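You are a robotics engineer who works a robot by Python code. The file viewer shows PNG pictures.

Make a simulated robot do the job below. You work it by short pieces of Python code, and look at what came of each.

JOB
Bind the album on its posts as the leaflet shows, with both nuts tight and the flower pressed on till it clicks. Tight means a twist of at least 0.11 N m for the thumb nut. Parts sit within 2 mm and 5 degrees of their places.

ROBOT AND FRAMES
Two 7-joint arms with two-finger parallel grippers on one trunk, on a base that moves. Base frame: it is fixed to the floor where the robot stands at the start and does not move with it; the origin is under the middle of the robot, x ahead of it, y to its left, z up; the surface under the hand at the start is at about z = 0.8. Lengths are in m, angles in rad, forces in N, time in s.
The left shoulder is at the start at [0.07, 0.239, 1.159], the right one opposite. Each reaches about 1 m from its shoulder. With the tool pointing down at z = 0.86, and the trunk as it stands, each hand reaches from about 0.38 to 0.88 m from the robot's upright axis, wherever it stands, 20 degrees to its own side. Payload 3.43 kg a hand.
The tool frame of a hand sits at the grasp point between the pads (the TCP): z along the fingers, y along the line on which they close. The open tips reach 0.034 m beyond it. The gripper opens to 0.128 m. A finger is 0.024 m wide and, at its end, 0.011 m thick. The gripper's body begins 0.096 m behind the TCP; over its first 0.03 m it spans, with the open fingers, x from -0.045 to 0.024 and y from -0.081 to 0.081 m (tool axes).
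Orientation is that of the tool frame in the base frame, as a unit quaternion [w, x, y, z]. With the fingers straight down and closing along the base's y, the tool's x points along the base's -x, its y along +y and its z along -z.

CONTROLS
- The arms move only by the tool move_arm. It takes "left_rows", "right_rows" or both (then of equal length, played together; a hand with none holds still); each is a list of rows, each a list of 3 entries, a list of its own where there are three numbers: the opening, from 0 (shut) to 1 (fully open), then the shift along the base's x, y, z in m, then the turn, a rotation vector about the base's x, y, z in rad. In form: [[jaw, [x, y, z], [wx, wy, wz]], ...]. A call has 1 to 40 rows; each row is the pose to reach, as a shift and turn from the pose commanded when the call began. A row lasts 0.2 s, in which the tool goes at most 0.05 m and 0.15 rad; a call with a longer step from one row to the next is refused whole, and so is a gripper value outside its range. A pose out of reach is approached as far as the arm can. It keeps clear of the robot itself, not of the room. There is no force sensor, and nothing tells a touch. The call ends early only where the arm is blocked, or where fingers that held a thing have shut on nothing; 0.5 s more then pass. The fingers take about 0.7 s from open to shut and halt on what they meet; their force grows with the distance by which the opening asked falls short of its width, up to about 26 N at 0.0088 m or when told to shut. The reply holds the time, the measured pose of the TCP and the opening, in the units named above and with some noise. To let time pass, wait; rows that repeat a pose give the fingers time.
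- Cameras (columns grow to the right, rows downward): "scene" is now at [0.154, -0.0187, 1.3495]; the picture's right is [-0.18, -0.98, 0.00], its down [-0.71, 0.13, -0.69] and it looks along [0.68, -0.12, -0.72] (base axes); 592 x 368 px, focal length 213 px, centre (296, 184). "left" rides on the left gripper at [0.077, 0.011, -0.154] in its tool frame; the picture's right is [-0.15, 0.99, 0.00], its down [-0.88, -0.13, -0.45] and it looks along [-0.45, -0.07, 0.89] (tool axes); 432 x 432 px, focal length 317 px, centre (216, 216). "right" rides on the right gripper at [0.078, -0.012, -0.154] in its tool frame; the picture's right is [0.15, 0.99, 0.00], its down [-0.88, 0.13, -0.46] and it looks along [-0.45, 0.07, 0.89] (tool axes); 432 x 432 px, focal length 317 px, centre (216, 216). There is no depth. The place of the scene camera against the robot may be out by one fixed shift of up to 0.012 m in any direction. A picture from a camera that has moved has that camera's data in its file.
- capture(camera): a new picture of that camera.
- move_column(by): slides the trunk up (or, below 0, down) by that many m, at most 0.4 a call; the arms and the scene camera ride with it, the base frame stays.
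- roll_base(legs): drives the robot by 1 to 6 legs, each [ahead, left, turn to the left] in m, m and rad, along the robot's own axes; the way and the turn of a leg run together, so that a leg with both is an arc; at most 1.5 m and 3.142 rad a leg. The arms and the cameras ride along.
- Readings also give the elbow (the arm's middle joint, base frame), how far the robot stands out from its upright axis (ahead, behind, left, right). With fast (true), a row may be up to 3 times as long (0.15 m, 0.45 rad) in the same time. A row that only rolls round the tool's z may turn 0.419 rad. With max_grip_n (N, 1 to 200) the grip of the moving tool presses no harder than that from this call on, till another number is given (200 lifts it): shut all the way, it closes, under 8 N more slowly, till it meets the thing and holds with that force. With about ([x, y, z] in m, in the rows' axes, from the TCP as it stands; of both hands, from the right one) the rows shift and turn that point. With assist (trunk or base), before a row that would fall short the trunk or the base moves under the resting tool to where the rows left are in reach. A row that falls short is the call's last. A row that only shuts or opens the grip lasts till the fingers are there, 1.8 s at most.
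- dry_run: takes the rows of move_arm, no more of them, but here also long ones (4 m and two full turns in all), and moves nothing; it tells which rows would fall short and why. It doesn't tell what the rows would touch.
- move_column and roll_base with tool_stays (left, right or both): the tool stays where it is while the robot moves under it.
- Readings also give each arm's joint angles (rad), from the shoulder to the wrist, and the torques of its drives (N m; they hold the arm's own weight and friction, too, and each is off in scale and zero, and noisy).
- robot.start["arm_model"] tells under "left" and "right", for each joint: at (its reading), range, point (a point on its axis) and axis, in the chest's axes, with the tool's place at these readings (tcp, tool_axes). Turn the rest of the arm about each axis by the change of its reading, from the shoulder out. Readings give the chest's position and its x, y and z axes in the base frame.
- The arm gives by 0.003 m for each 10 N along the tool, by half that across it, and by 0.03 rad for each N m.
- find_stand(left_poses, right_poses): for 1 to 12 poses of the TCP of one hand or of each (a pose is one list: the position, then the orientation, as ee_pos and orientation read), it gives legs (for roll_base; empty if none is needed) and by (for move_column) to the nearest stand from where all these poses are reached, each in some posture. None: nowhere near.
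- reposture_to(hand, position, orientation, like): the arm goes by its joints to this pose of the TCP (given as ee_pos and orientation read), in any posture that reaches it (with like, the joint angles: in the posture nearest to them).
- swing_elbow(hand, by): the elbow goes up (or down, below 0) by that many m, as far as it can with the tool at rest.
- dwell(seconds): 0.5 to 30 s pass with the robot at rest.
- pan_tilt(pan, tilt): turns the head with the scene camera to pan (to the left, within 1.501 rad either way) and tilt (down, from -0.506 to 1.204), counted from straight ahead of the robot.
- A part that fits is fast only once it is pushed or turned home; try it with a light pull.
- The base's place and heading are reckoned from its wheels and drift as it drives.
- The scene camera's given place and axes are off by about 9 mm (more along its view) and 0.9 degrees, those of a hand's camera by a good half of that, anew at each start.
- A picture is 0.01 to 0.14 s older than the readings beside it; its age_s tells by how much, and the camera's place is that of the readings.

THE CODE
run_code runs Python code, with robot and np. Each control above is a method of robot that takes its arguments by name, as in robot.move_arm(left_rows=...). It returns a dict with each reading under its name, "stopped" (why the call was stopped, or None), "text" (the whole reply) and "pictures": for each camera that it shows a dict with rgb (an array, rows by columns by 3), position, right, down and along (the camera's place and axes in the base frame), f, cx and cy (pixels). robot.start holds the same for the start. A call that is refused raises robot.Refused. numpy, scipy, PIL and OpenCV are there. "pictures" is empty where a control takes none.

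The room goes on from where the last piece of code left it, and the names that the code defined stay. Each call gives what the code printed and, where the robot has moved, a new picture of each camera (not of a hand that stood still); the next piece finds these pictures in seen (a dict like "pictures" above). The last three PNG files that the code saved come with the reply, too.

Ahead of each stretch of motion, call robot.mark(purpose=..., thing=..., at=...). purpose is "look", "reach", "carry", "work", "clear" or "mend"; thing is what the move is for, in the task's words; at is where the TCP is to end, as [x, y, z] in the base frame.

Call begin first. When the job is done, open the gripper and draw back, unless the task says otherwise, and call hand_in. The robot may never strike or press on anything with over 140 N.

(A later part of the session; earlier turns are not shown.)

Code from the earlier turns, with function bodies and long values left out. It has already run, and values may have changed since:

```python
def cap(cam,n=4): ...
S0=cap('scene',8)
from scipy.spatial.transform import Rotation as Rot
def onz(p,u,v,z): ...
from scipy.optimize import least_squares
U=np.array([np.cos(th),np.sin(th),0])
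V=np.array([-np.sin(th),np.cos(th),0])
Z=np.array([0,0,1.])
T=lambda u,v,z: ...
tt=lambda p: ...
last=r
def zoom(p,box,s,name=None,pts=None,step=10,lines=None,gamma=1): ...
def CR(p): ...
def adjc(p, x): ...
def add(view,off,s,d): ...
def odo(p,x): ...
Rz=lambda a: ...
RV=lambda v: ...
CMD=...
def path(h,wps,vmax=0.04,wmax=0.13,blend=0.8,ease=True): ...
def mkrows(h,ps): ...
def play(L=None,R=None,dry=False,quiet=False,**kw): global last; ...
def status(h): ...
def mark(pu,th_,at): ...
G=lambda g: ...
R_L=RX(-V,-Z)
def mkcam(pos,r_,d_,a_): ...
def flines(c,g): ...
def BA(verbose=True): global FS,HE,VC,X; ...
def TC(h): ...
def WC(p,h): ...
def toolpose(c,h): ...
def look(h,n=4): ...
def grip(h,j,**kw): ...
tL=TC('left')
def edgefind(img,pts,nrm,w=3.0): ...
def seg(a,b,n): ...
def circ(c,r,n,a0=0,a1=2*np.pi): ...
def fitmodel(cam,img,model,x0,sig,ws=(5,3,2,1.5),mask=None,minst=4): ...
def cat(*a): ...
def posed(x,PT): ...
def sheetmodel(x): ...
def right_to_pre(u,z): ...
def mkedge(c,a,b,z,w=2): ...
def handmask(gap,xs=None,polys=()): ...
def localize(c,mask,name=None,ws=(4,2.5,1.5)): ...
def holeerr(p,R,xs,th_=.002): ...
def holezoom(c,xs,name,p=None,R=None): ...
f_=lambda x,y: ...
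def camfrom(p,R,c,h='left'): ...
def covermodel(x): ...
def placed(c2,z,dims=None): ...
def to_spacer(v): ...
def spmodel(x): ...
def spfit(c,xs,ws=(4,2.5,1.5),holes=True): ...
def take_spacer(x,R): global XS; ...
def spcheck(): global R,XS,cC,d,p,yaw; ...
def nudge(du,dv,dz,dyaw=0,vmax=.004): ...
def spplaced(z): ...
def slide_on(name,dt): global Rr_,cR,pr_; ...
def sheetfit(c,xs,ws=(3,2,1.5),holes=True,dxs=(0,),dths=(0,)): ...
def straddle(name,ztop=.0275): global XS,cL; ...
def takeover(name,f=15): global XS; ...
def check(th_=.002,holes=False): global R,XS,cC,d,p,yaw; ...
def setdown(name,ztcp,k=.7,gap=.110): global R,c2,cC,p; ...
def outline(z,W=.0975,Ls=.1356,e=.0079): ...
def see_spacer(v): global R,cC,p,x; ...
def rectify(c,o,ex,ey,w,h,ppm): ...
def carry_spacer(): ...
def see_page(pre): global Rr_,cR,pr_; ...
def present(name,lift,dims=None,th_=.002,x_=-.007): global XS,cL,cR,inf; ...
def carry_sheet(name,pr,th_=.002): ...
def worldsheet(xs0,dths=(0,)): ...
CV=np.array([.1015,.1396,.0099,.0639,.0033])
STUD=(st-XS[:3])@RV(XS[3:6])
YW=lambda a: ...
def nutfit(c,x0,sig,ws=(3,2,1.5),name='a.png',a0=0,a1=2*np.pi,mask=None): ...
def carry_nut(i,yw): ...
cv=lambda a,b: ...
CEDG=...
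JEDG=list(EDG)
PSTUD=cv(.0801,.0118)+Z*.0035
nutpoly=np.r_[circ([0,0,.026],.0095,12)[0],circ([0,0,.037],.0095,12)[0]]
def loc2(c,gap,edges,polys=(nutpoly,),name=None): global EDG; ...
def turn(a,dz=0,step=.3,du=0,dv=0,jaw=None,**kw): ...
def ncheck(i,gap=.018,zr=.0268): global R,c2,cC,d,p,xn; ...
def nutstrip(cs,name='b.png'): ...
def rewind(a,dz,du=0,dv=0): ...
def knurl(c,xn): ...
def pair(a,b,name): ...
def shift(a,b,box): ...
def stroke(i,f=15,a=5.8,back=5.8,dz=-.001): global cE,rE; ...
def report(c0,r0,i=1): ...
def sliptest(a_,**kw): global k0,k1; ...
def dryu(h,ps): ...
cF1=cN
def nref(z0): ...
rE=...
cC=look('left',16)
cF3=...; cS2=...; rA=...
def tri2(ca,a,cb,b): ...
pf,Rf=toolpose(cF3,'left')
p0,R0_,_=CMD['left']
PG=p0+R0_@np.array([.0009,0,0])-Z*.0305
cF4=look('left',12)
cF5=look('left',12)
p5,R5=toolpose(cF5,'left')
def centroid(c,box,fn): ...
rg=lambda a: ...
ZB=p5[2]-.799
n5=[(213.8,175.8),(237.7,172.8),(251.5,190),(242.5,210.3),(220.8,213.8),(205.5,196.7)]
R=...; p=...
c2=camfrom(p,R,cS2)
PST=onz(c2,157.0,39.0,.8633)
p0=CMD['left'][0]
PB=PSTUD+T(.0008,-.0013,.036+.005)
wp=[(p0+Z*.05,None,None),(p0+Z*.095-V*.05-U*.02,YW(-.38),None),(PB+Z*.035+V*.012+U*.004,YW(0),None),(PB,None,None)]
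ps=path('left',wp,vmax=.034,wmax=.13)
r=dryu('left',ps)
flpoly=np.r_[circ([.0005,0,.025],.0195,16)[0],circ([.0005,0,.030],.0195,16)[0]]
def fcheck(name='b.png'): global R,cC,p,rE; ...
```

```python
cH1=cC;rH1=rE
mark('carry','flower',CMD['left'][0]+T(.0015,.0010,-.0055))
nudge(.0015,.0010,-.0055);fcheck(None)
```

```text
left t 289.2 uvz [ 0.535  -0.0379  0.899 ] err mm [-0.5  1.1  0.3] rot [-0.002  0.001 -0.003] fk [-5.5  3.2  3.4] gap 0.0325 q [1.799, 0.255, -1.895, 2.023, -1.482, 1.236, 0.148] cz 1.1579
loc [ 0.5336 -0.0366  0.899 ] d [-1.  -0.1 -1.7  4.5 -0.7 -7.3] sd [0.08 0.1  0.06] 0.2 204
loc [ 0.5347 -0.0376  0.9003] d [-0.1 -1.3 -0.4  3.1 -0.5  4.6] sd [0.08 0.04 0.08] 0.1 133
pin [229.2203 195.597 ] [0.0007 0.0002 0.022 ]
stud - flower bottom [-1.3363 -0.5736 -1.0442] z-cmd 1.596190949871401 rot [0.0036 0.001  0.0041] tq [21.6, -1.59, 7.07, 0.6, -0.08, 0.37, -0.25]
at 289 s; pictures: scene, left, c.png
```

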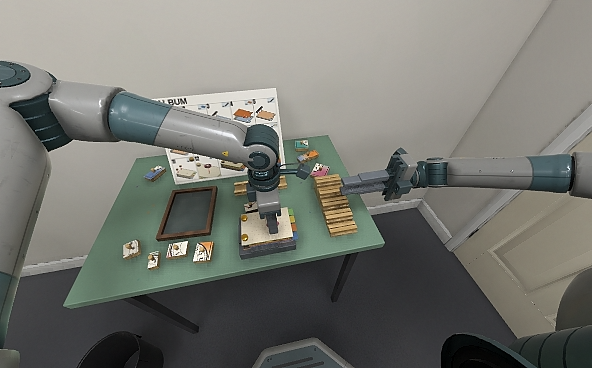

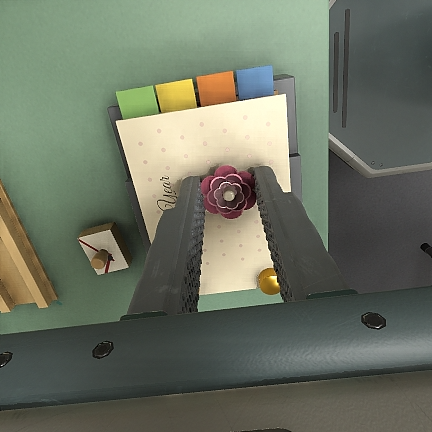

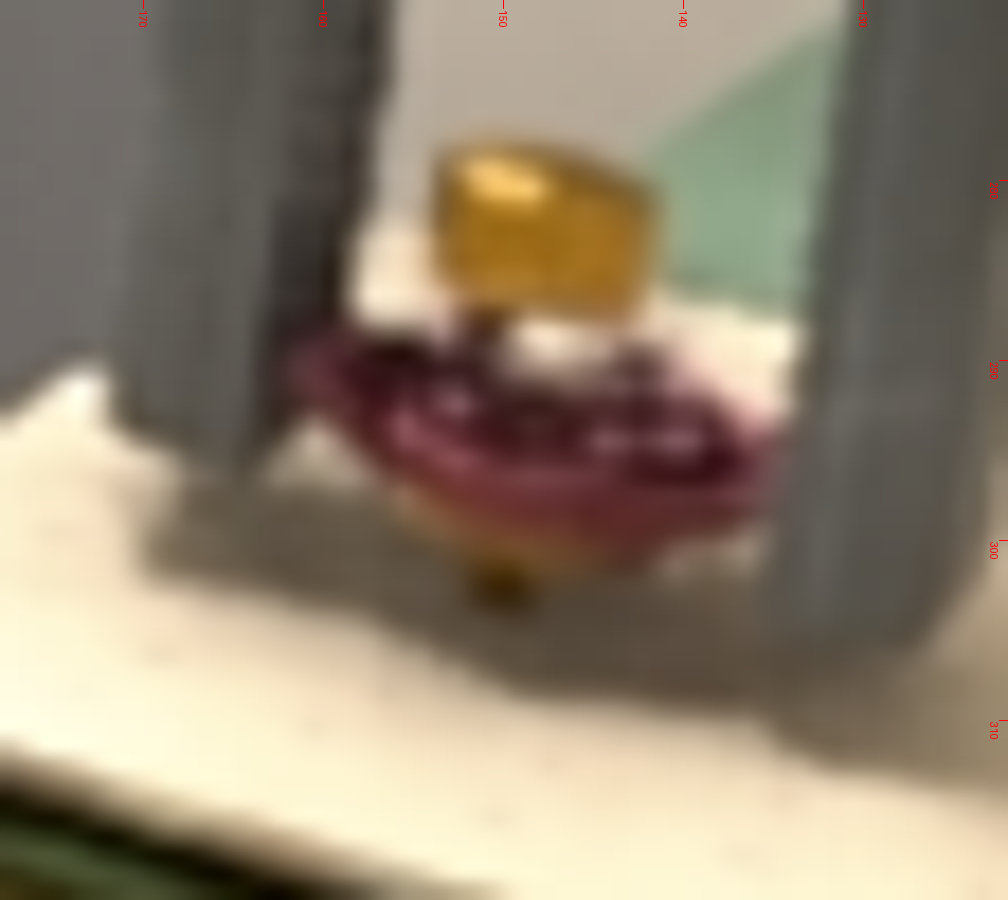

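```python
cH2=cC;rH2=rE
p0=CMD['left'][0]
mark('carry','flower',p0+T(-.0009,-.0004,-.0025))
play(L=[(p0+T(-.0009,-.0004,-.0005),CMD['left'][1],0.),(p0+T(-.0009,-.0004,-.0015),CMD['left'][1],0.),(p0+T(-.0009,-.0004,-.0025),CMD['left'][1],0.)]);fcheck(None)
def cshift():
    print('cover front corner',shift(rA,rE,(298,188,313,202)),shift(rA,rE,(328,98,340,110)),'nut1',shift(rA,rE,(276,141,286,155)),'jig',shift(rA,rE,(352,165,372,195)),'bg',shift(rA,rE,(272,76,292,98)))
cshift()
```

```text
left t 290.0 uvz [ 0.5323 -0.0387  0.897 ] err mm [-2.3  0.7  0.8] rot [-0.002  0.001 -0.004] fk [-4.8  2.9  4. ] gap 0.0325 q [1.796, 0.253, -1.897, 2.023, -1.487, 1.234, 0.152] cz 1.1579
loc [ 0.5329 -0.0368  0.8964] d [ 0.1  1.3 -1.2  3.7 -2.2 -6. ] sd [0.07 0.09 0.06] 0.2 206
loc [ 0.5341 -0.0378  0.8977] d [ 1.1  0.1  0.1  3.8 -0.5  6.1] sd [0.08 0.04 0.08] 0.1 135
pin [229.1968 195.5204] [0.0007 0.0002 0.022 ]
stud - flower bottom [-0.6936 -0.2369  1.5611] z-cmd 1.490477062670359 rot [0.0034 0.0031 0.0037] tq [21.72, -1.1, 7.05, 0.55, -0.07, 0.21, -0.3]
cover front corner [-0.2186 -0.1672] [-0.4858 -0.0869] nut1 [-0.0206 -0.1152] jig [-0.295  -0.6108] bg [0.0327 0.0952]
at 290 s; pictures: scene, c.png
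```

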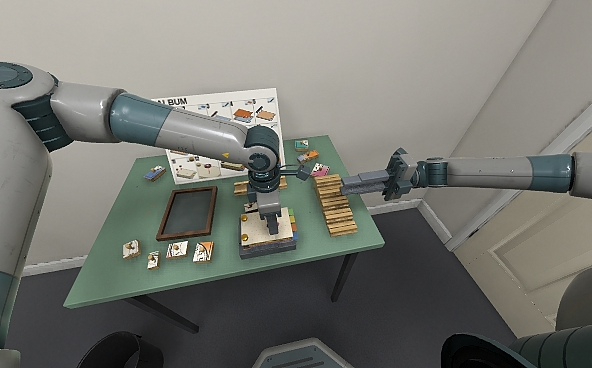

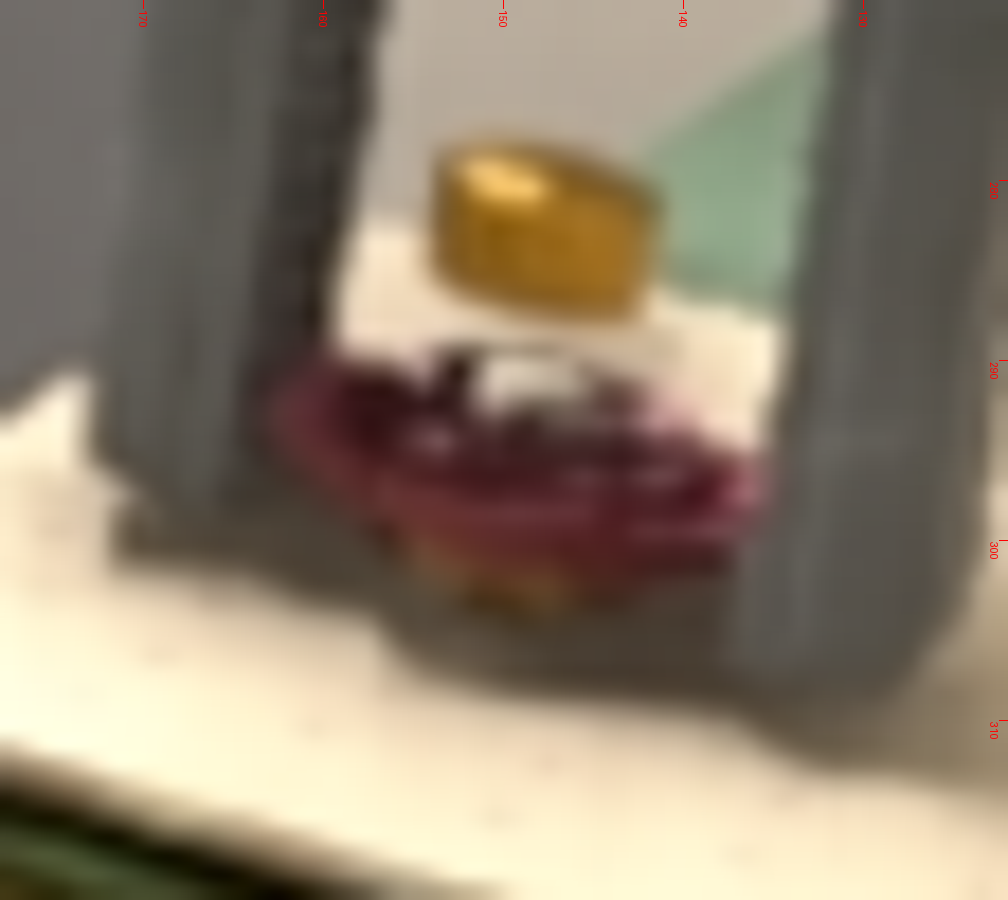

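```python
cH3=cC;rH3=rE
p0=CMD['left'][0]
mark('work','flower',p0+T(-.0004,0,-.006))
play(L=[(p0+T(-.0004,0,-z),CMD['left'][1],0.) for z in(.0005,.0015,.003,.0045,.006)],max_grip_n=200);fcheck(None);cshift()
pair(*[zoom(c,(270,80,365,205),6).rotate(-90,expand=True) for c in(rH3,rE)],'b.png')
```

```text
left t 291.1 uvz [ 0.5319 -0.0386  0.8929] err mm [-2.3  0.8  2.7] rot [ 0.002 -0.001 -0.003] fk [-3.8  2.4  6.6] gap 0.0322 q [1.791, 0.25, -1.901, 2.021, -1.496, 1.232, 0.157] cz 1.1579
loc [ 0.533  -0.0371  0.8941] d [ 0.7  0.4  0.1 -0.4  2.4 -3.2] sd [0.07 0.08 0.08] 0.17 181
loc [ 0.5333 -0.0382  0.8945] d [ 0.8 -0.7  0.5  6.  -0.3  4.3] sd [0.08 0.04 0.08] 0.1 132
pin [229.2014 195.5463] [0.0007 0.0002 0.022 ]
stud - flower bottom [0.0655 0.0368 4.8019] z-cmd 4.250783775245459 rot [0.0045 0.0003 0.003 ] tq [19.66, -2.74, 5.82, 0.21, -0.2, -0.02, -0.3]
cover front corner [ 0.1836 -0.5777] [ 0.173  -0.7449] nut1 [ 0.3118 -0.3973] jig [-0.051  -0.4882] bg [ 0.1768 -0.1232]
at 291 s; pictures: scene, left, c.png, b.png
```

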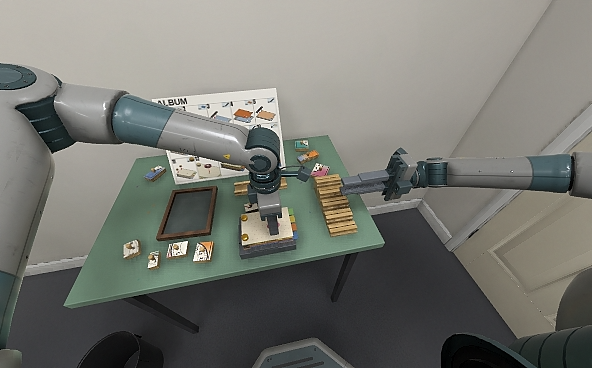

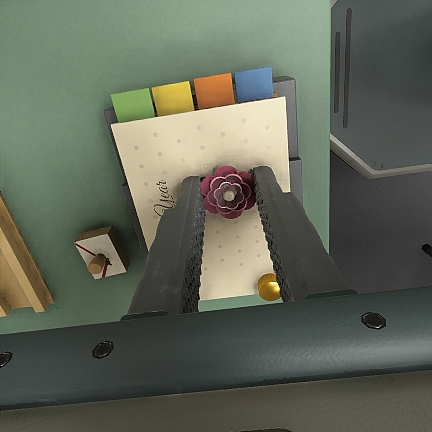

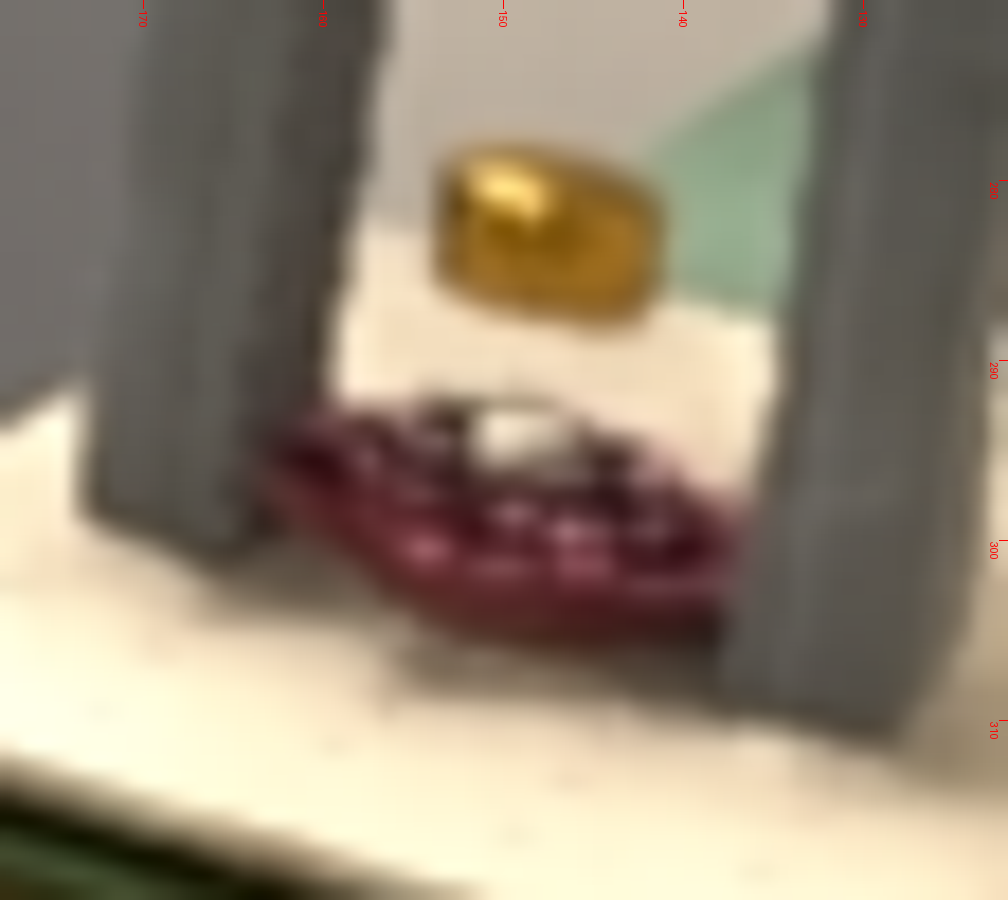

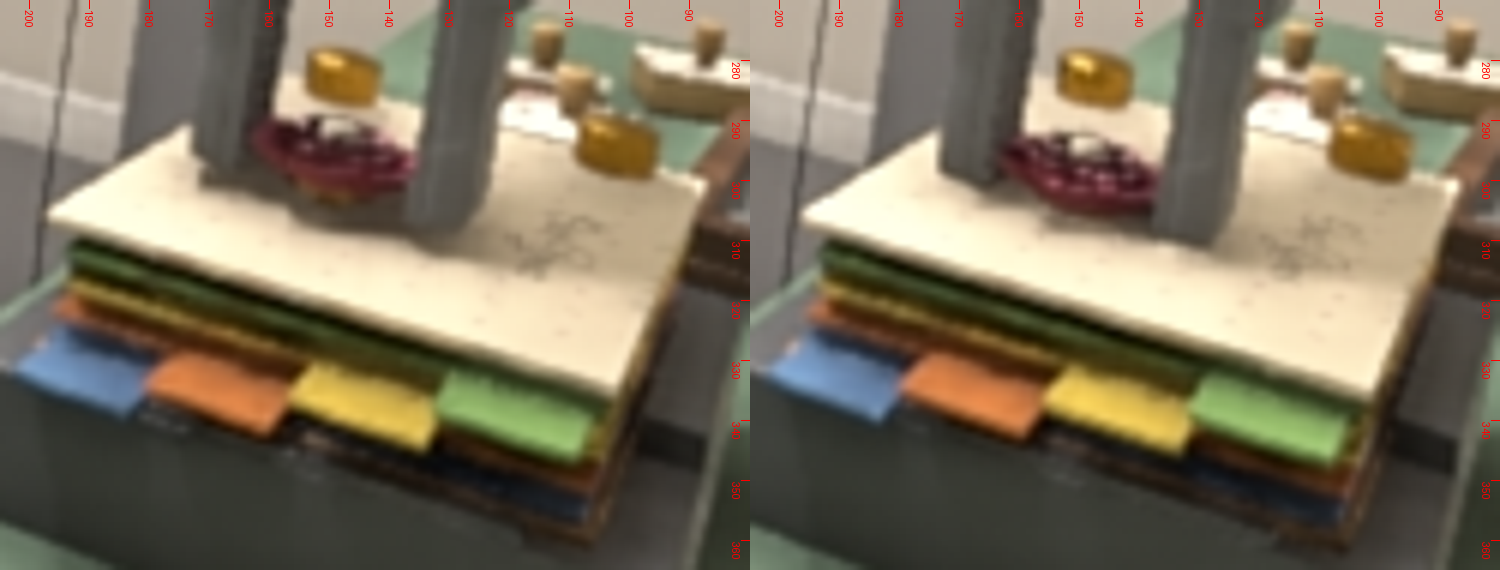

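```python
cH4=cC;rH4=rE
p0=CMD['left'][0]
mark('work','flower',p0-Z*.003)
play(L=[(p0-Z*z,CMD['left'][1],0.) for z in(.0015,.003)]);fcheck(None);cshift();cH5=cC;rH5=rE
p0=CMD['left'][0]
mark('work','flower',p0+Z*.0085)
play(L=[(p0+Z*z,CMD['left'][1],0.) for z in(.003,.006,.0075,.0085)]);fcheck(None);cshift()
pair(*[zoom(c,(270,80,365,205),6).rotate(-90,expand=True) for c in(rH5,rE)],'b.png')
```

```text
left t 291.8 uvz [ 0.5319 -0.0386  0.8929] err mm [-2.3  0.8  5.7] rot [ 0.002 -0.001 -0.003] fk [-3.4  2.7  8.8] gap 0.0322 q [1.789, 0.25, -1.901, 2.019, -1.496, 1.234, 0.155] cz 1.1586
loc [ 0.533  -0.0372  0.8941] d [ 0.7  0.4  0.1  0.9  2.7 -3.2] sd [0.07 0.08 0.08] 0.16 180
loc [ 0.5332 -0.0382  0.8944] d [ 0.8 -0.6  0.4  6.1 -0.3  4.4] sd [0.08 0.04 0.08] 0.1 134
pin [229.2    195.5461] [0.0007 0.0002 0.022 ]
stud - flower bottom [0.0741 0.0351 4.8065] z-cmd 7.246366601708076 rot [ 0.0045 -0.0001  0.0028] tq [16.51, -1.75, 3.15, -0.06, -0.25, -0.11, -0.3]
cover front corner [ 0.1884 -0.7498] [ 0.1593 -0.984 ] nut1 [ 0.3686 -0.4882] jig [ 0.0023 -0.6513] bg [ 0.1962 -0.1425]
left t 293.1 uvz [ 0.5331 -0.039   0.8945] err mm [-1.1  0.4 -1.2] rot [ 0.001  0.002 -0.003] fk [-4.8  2.6  2.8] gap 0.0322 q [1.792, 0.251, -1.897, 2.023, -1.492, 1.236, 0.157] cz 1.1574
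loc [ 0.5336 -0.0377  0.8961] d [ 0.3  1.5  1.1  0.4  3.  -1.2] sd [0.07 0.09 0.06] 0.19 198
loc [ 0.5334 -0.0384  0.8949] d [ 0.   0.8 -0.2 10.7 -1.9  3. ] sd [0.08 0.04 0.08] 0.11 133
pin [229.3372 195.5227] [0.0007 0.0002 0.022 ]
stud - flower bottom [0.0367 0.0156 4.3773] z-cmd -0.8220643155008034 rot [0.0118 0.002  0.0022] tq [22.98, -2.52, 8.4, 0.24, 0.1, 0.48, -0.23]
cover front corner [-1.9152 -0.8505] [-1.6299 -1.2079] nut1 [-0.4853 -0.3751] jig [ 0.0833 -0.8644] bg [0.1198 0.1399]
at 293 s; pictures: scene, c.png, b.png
```

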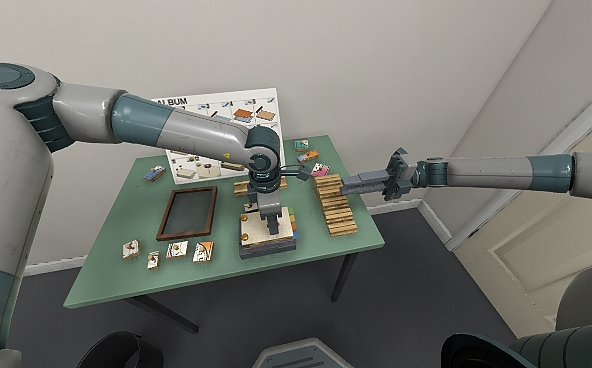

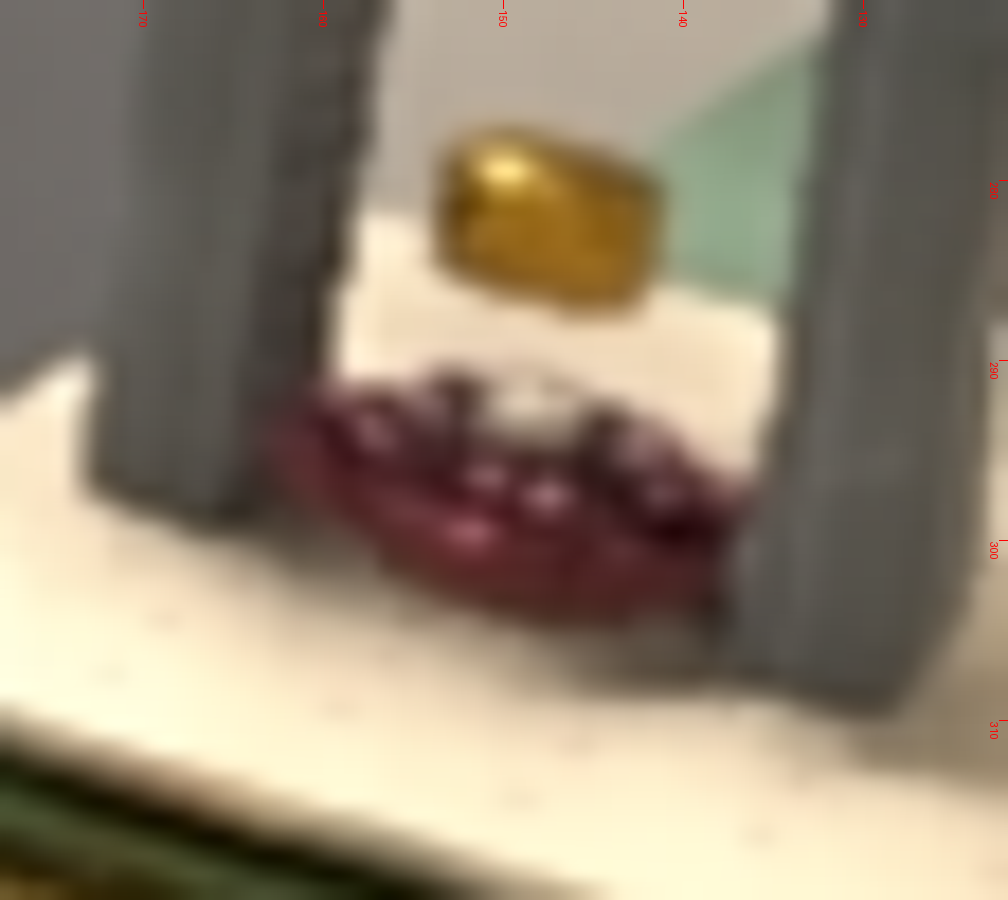

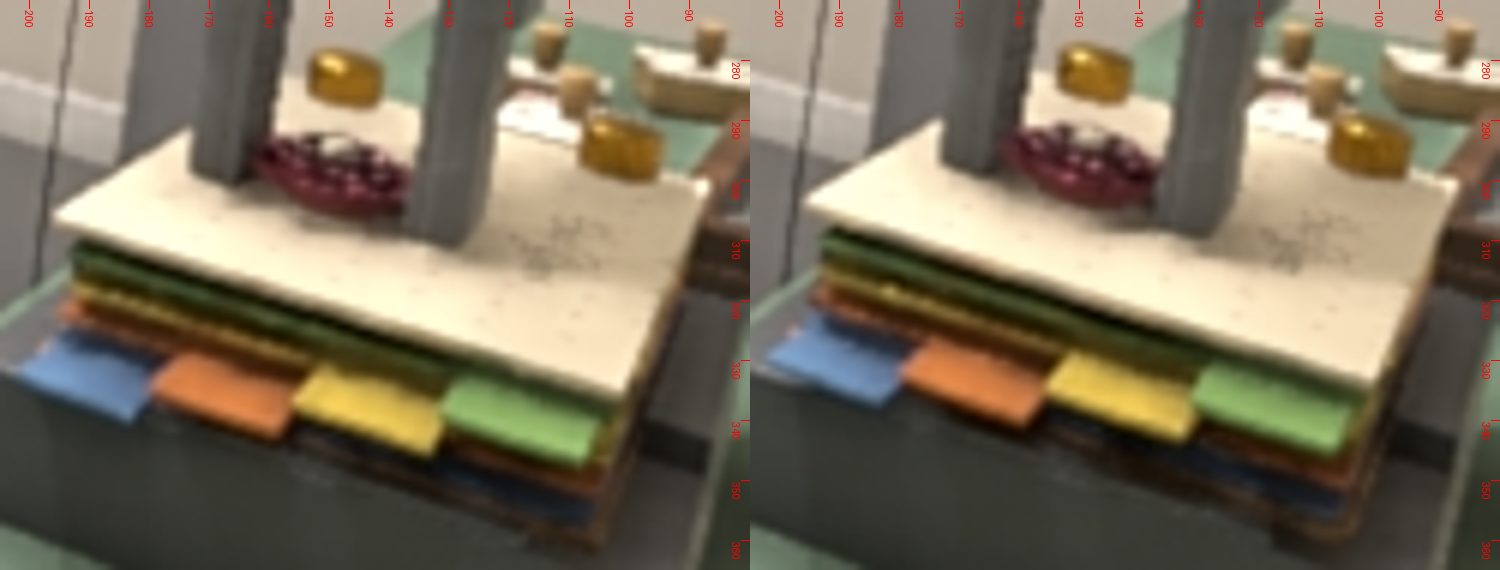

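```python
p0=CMD['left'][0];R0_=CMD['left'][1]
mark('work','flower',p0-Z*.003)
play(L=[(p0-Z*.0018,R0_,0.),(p0-Z*.003,R0_,0.)])
p0=CMD['left'][0];PE=p0+T(0,.05,.13)
mark('clear','flower',PE)
grip('left',G(.05),quiet=True);cZ0=look('left',12);rZ=look('right',24)
L=path('left',[(p0+Z*.05,None,G(.085)),(PE,None,1.0)],vmax=.03)
pr,Rr,jr=CMD['right'];Rr_=[(pr,Rr,jr+(1-jr)*(k+1)/len(L)) for k in range(len(L))]
play(L=L,R=Rr_,dry=True)
print(tt(pr),tt(Rr[:,0]),tt(Rr[:,1]),tt(Rr[:,2]))
play(L=L,R=Rr_)
cZ=look('left',16);rZ2=look('right',24)
zoom(cZ,(140,20,300,200),6,'a.png',step=20)
zoom(rZ2,(265,70,375,215),9).rotate(-90,expand=True).save('b.png')
zoom(cap('scene',24),(228,192,312,268),12,'c.png')
```

```text
left t 293.8 uvz [ 0.5332 -0.0403  0.8932] err mm [-1.  -0.9  0.5] rot [ 0.006 -0.002 -0.004] fk [-4.6  1.3  4.5] gap 0.0322 q [1.791, 0.244, -1.899, 2.019, -1.494, 1.239, 0.161] cz 1.1582
7 rows every row is in reach
[ 0.544 -0.26   0.975] [1. 0. 0.] [ 0.  0. -1.] [0. 1. 0.]
left t 296.6 uvz [0.5332 0.0091 1.0219] err mm [-1.  -1.5 -0.8] rot [-0.004  0.001 -0.003] fk [-4.8  1.8  0.3] gap 0.1281 q [1.986, 0.403, -1.775, 2.07, -1.251, 1.36, 0.028] cz 1.1598
right t 296.6 uvz [ 0.543  -0.262   0.9763] err mm [-1.  -2.   1.3] rot [ 0.    -0.003  0.   ] fk [-5.3  0.5  3.8] gap 0.1273 q [1.592, 1.225, -2.124, 1.906, 0.216, 0.955, -0.637] cz 1.1598
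at 297 s; pictures: scene, right, left, a.png, b.png, c.png
```

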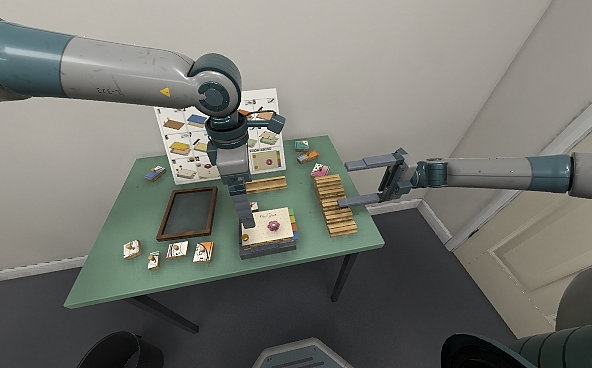

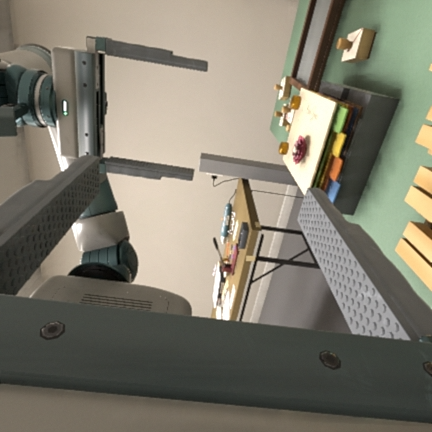

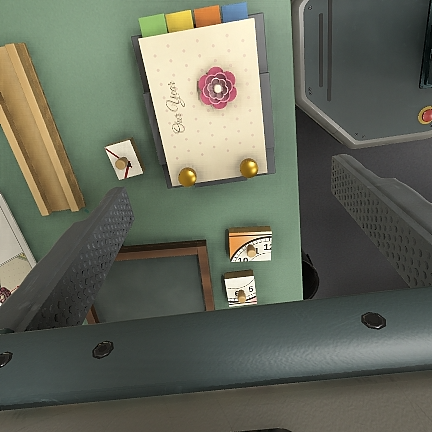

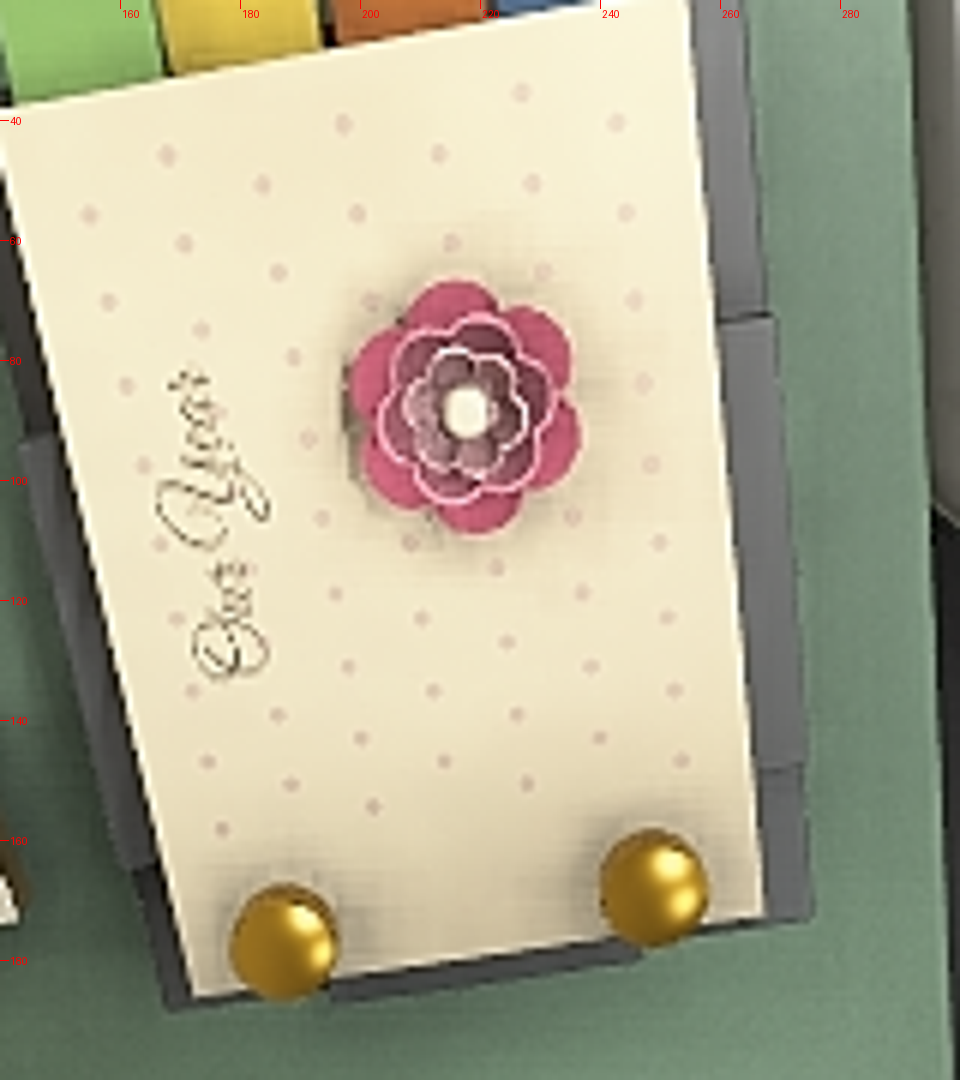

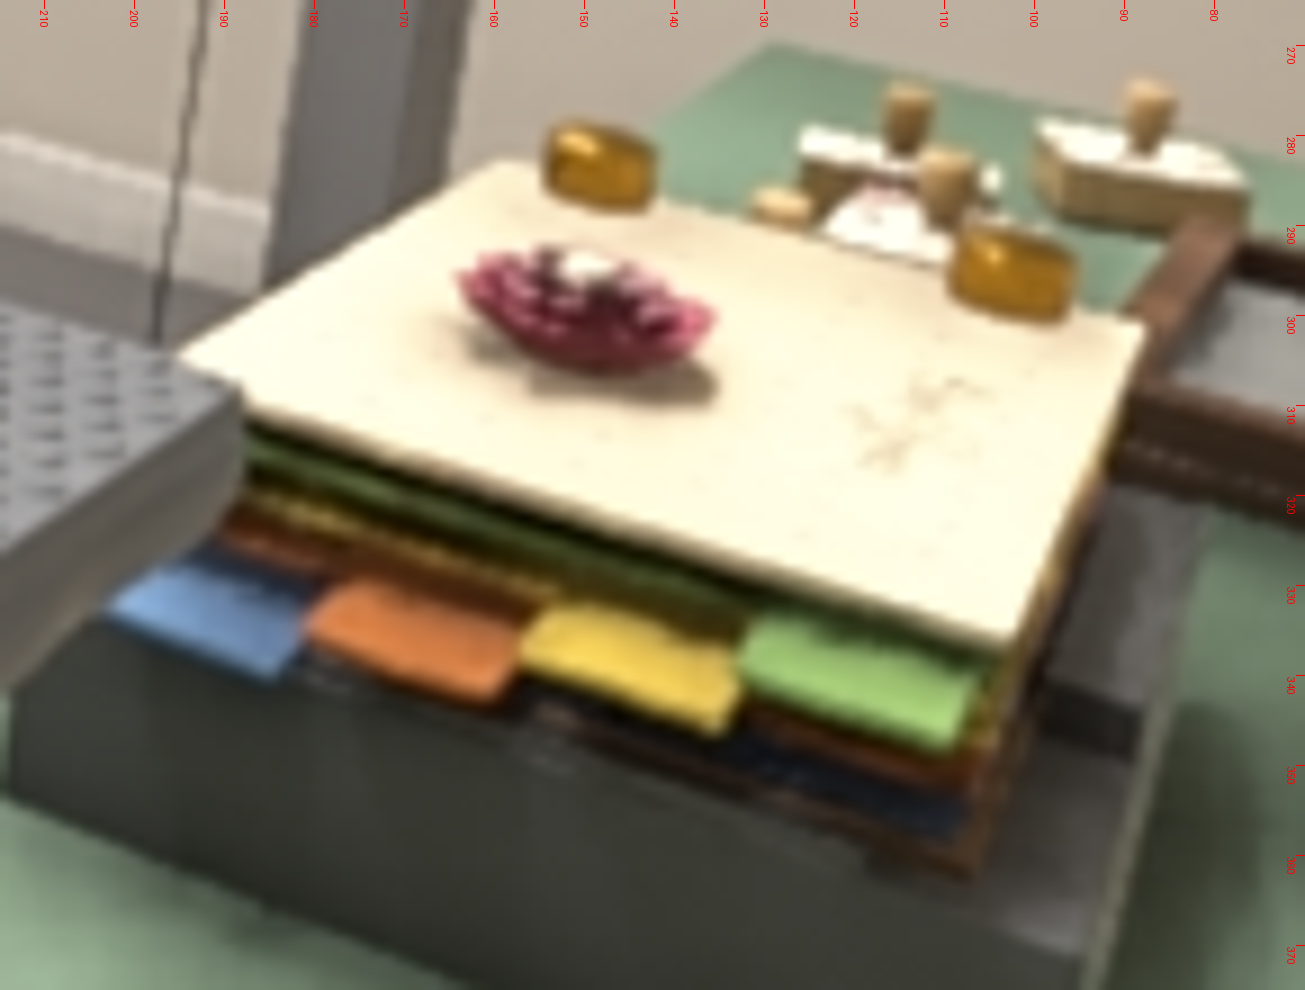

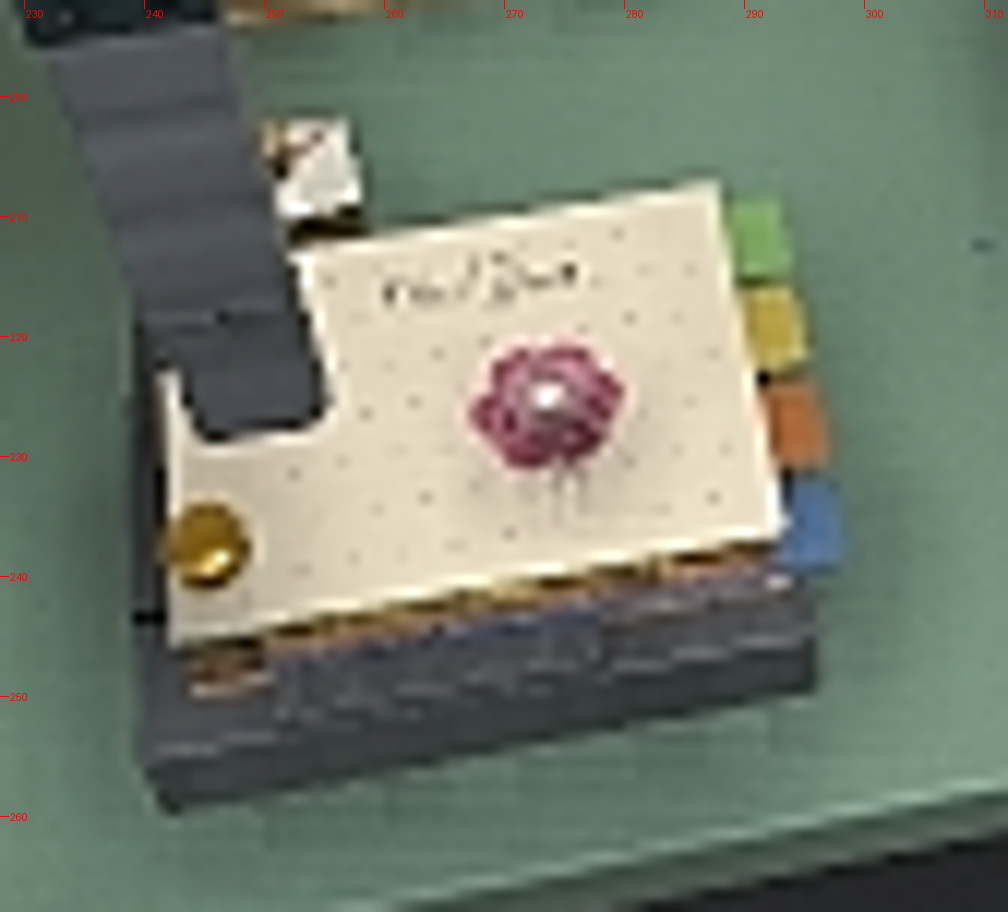

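```python
SZ=cap('scene',16)
o=T(1.0,.6,.799)
pair(rectify(S0,o,-V,-U,1.05,.62,750),rectify(SZ,o,-V,-U,1.05,.62,750),'a.png')
p,R=loc2(cZ,.128,CEDG,polys=());c2=camfrom(p,R,cZ)
print('flower centre - stud mm',1e3*tt(onz(c2,217.6,88.7,.8727)-PSTUD)[:2])
a,b=tt(onz(c2,216,66.6,.869)),tt(onz(c2,219.5,109,.869));print('petal axis off long axis, deg',np.degrees(np.arctan2((b-a)[0],(b-a)[1])))
rectify(c2,T(.62,.075,.8597),-V,-U,.2,.15,5000).save('b.png')
```

```text
loc [0.5338 0.0111 1.0222] d [ 1.4 -0.7 -0.6  2.  -0.3  5.2] sd [0.27 0.24 0.1 ] 0.1 219
flower centre - stud mm [0.012  0.1025]
petal axis off long axis, deg 3.6270903008786397
at 297 s; pictures: a.png, b.png
```

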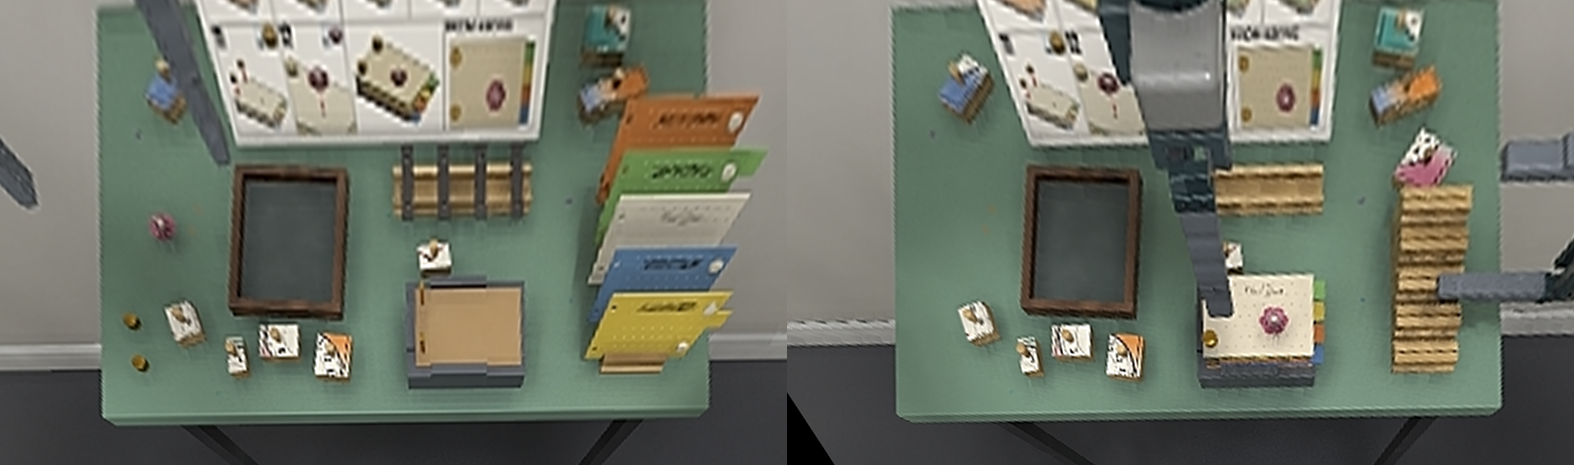

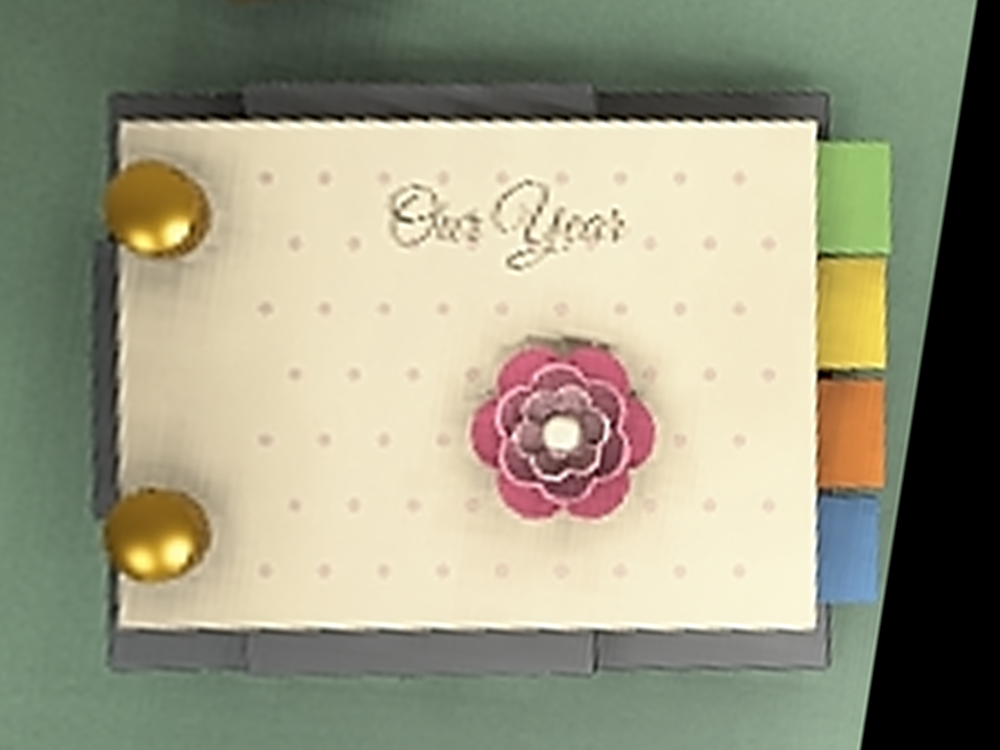

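Request:
hand_in()

```text
Handed in.
```

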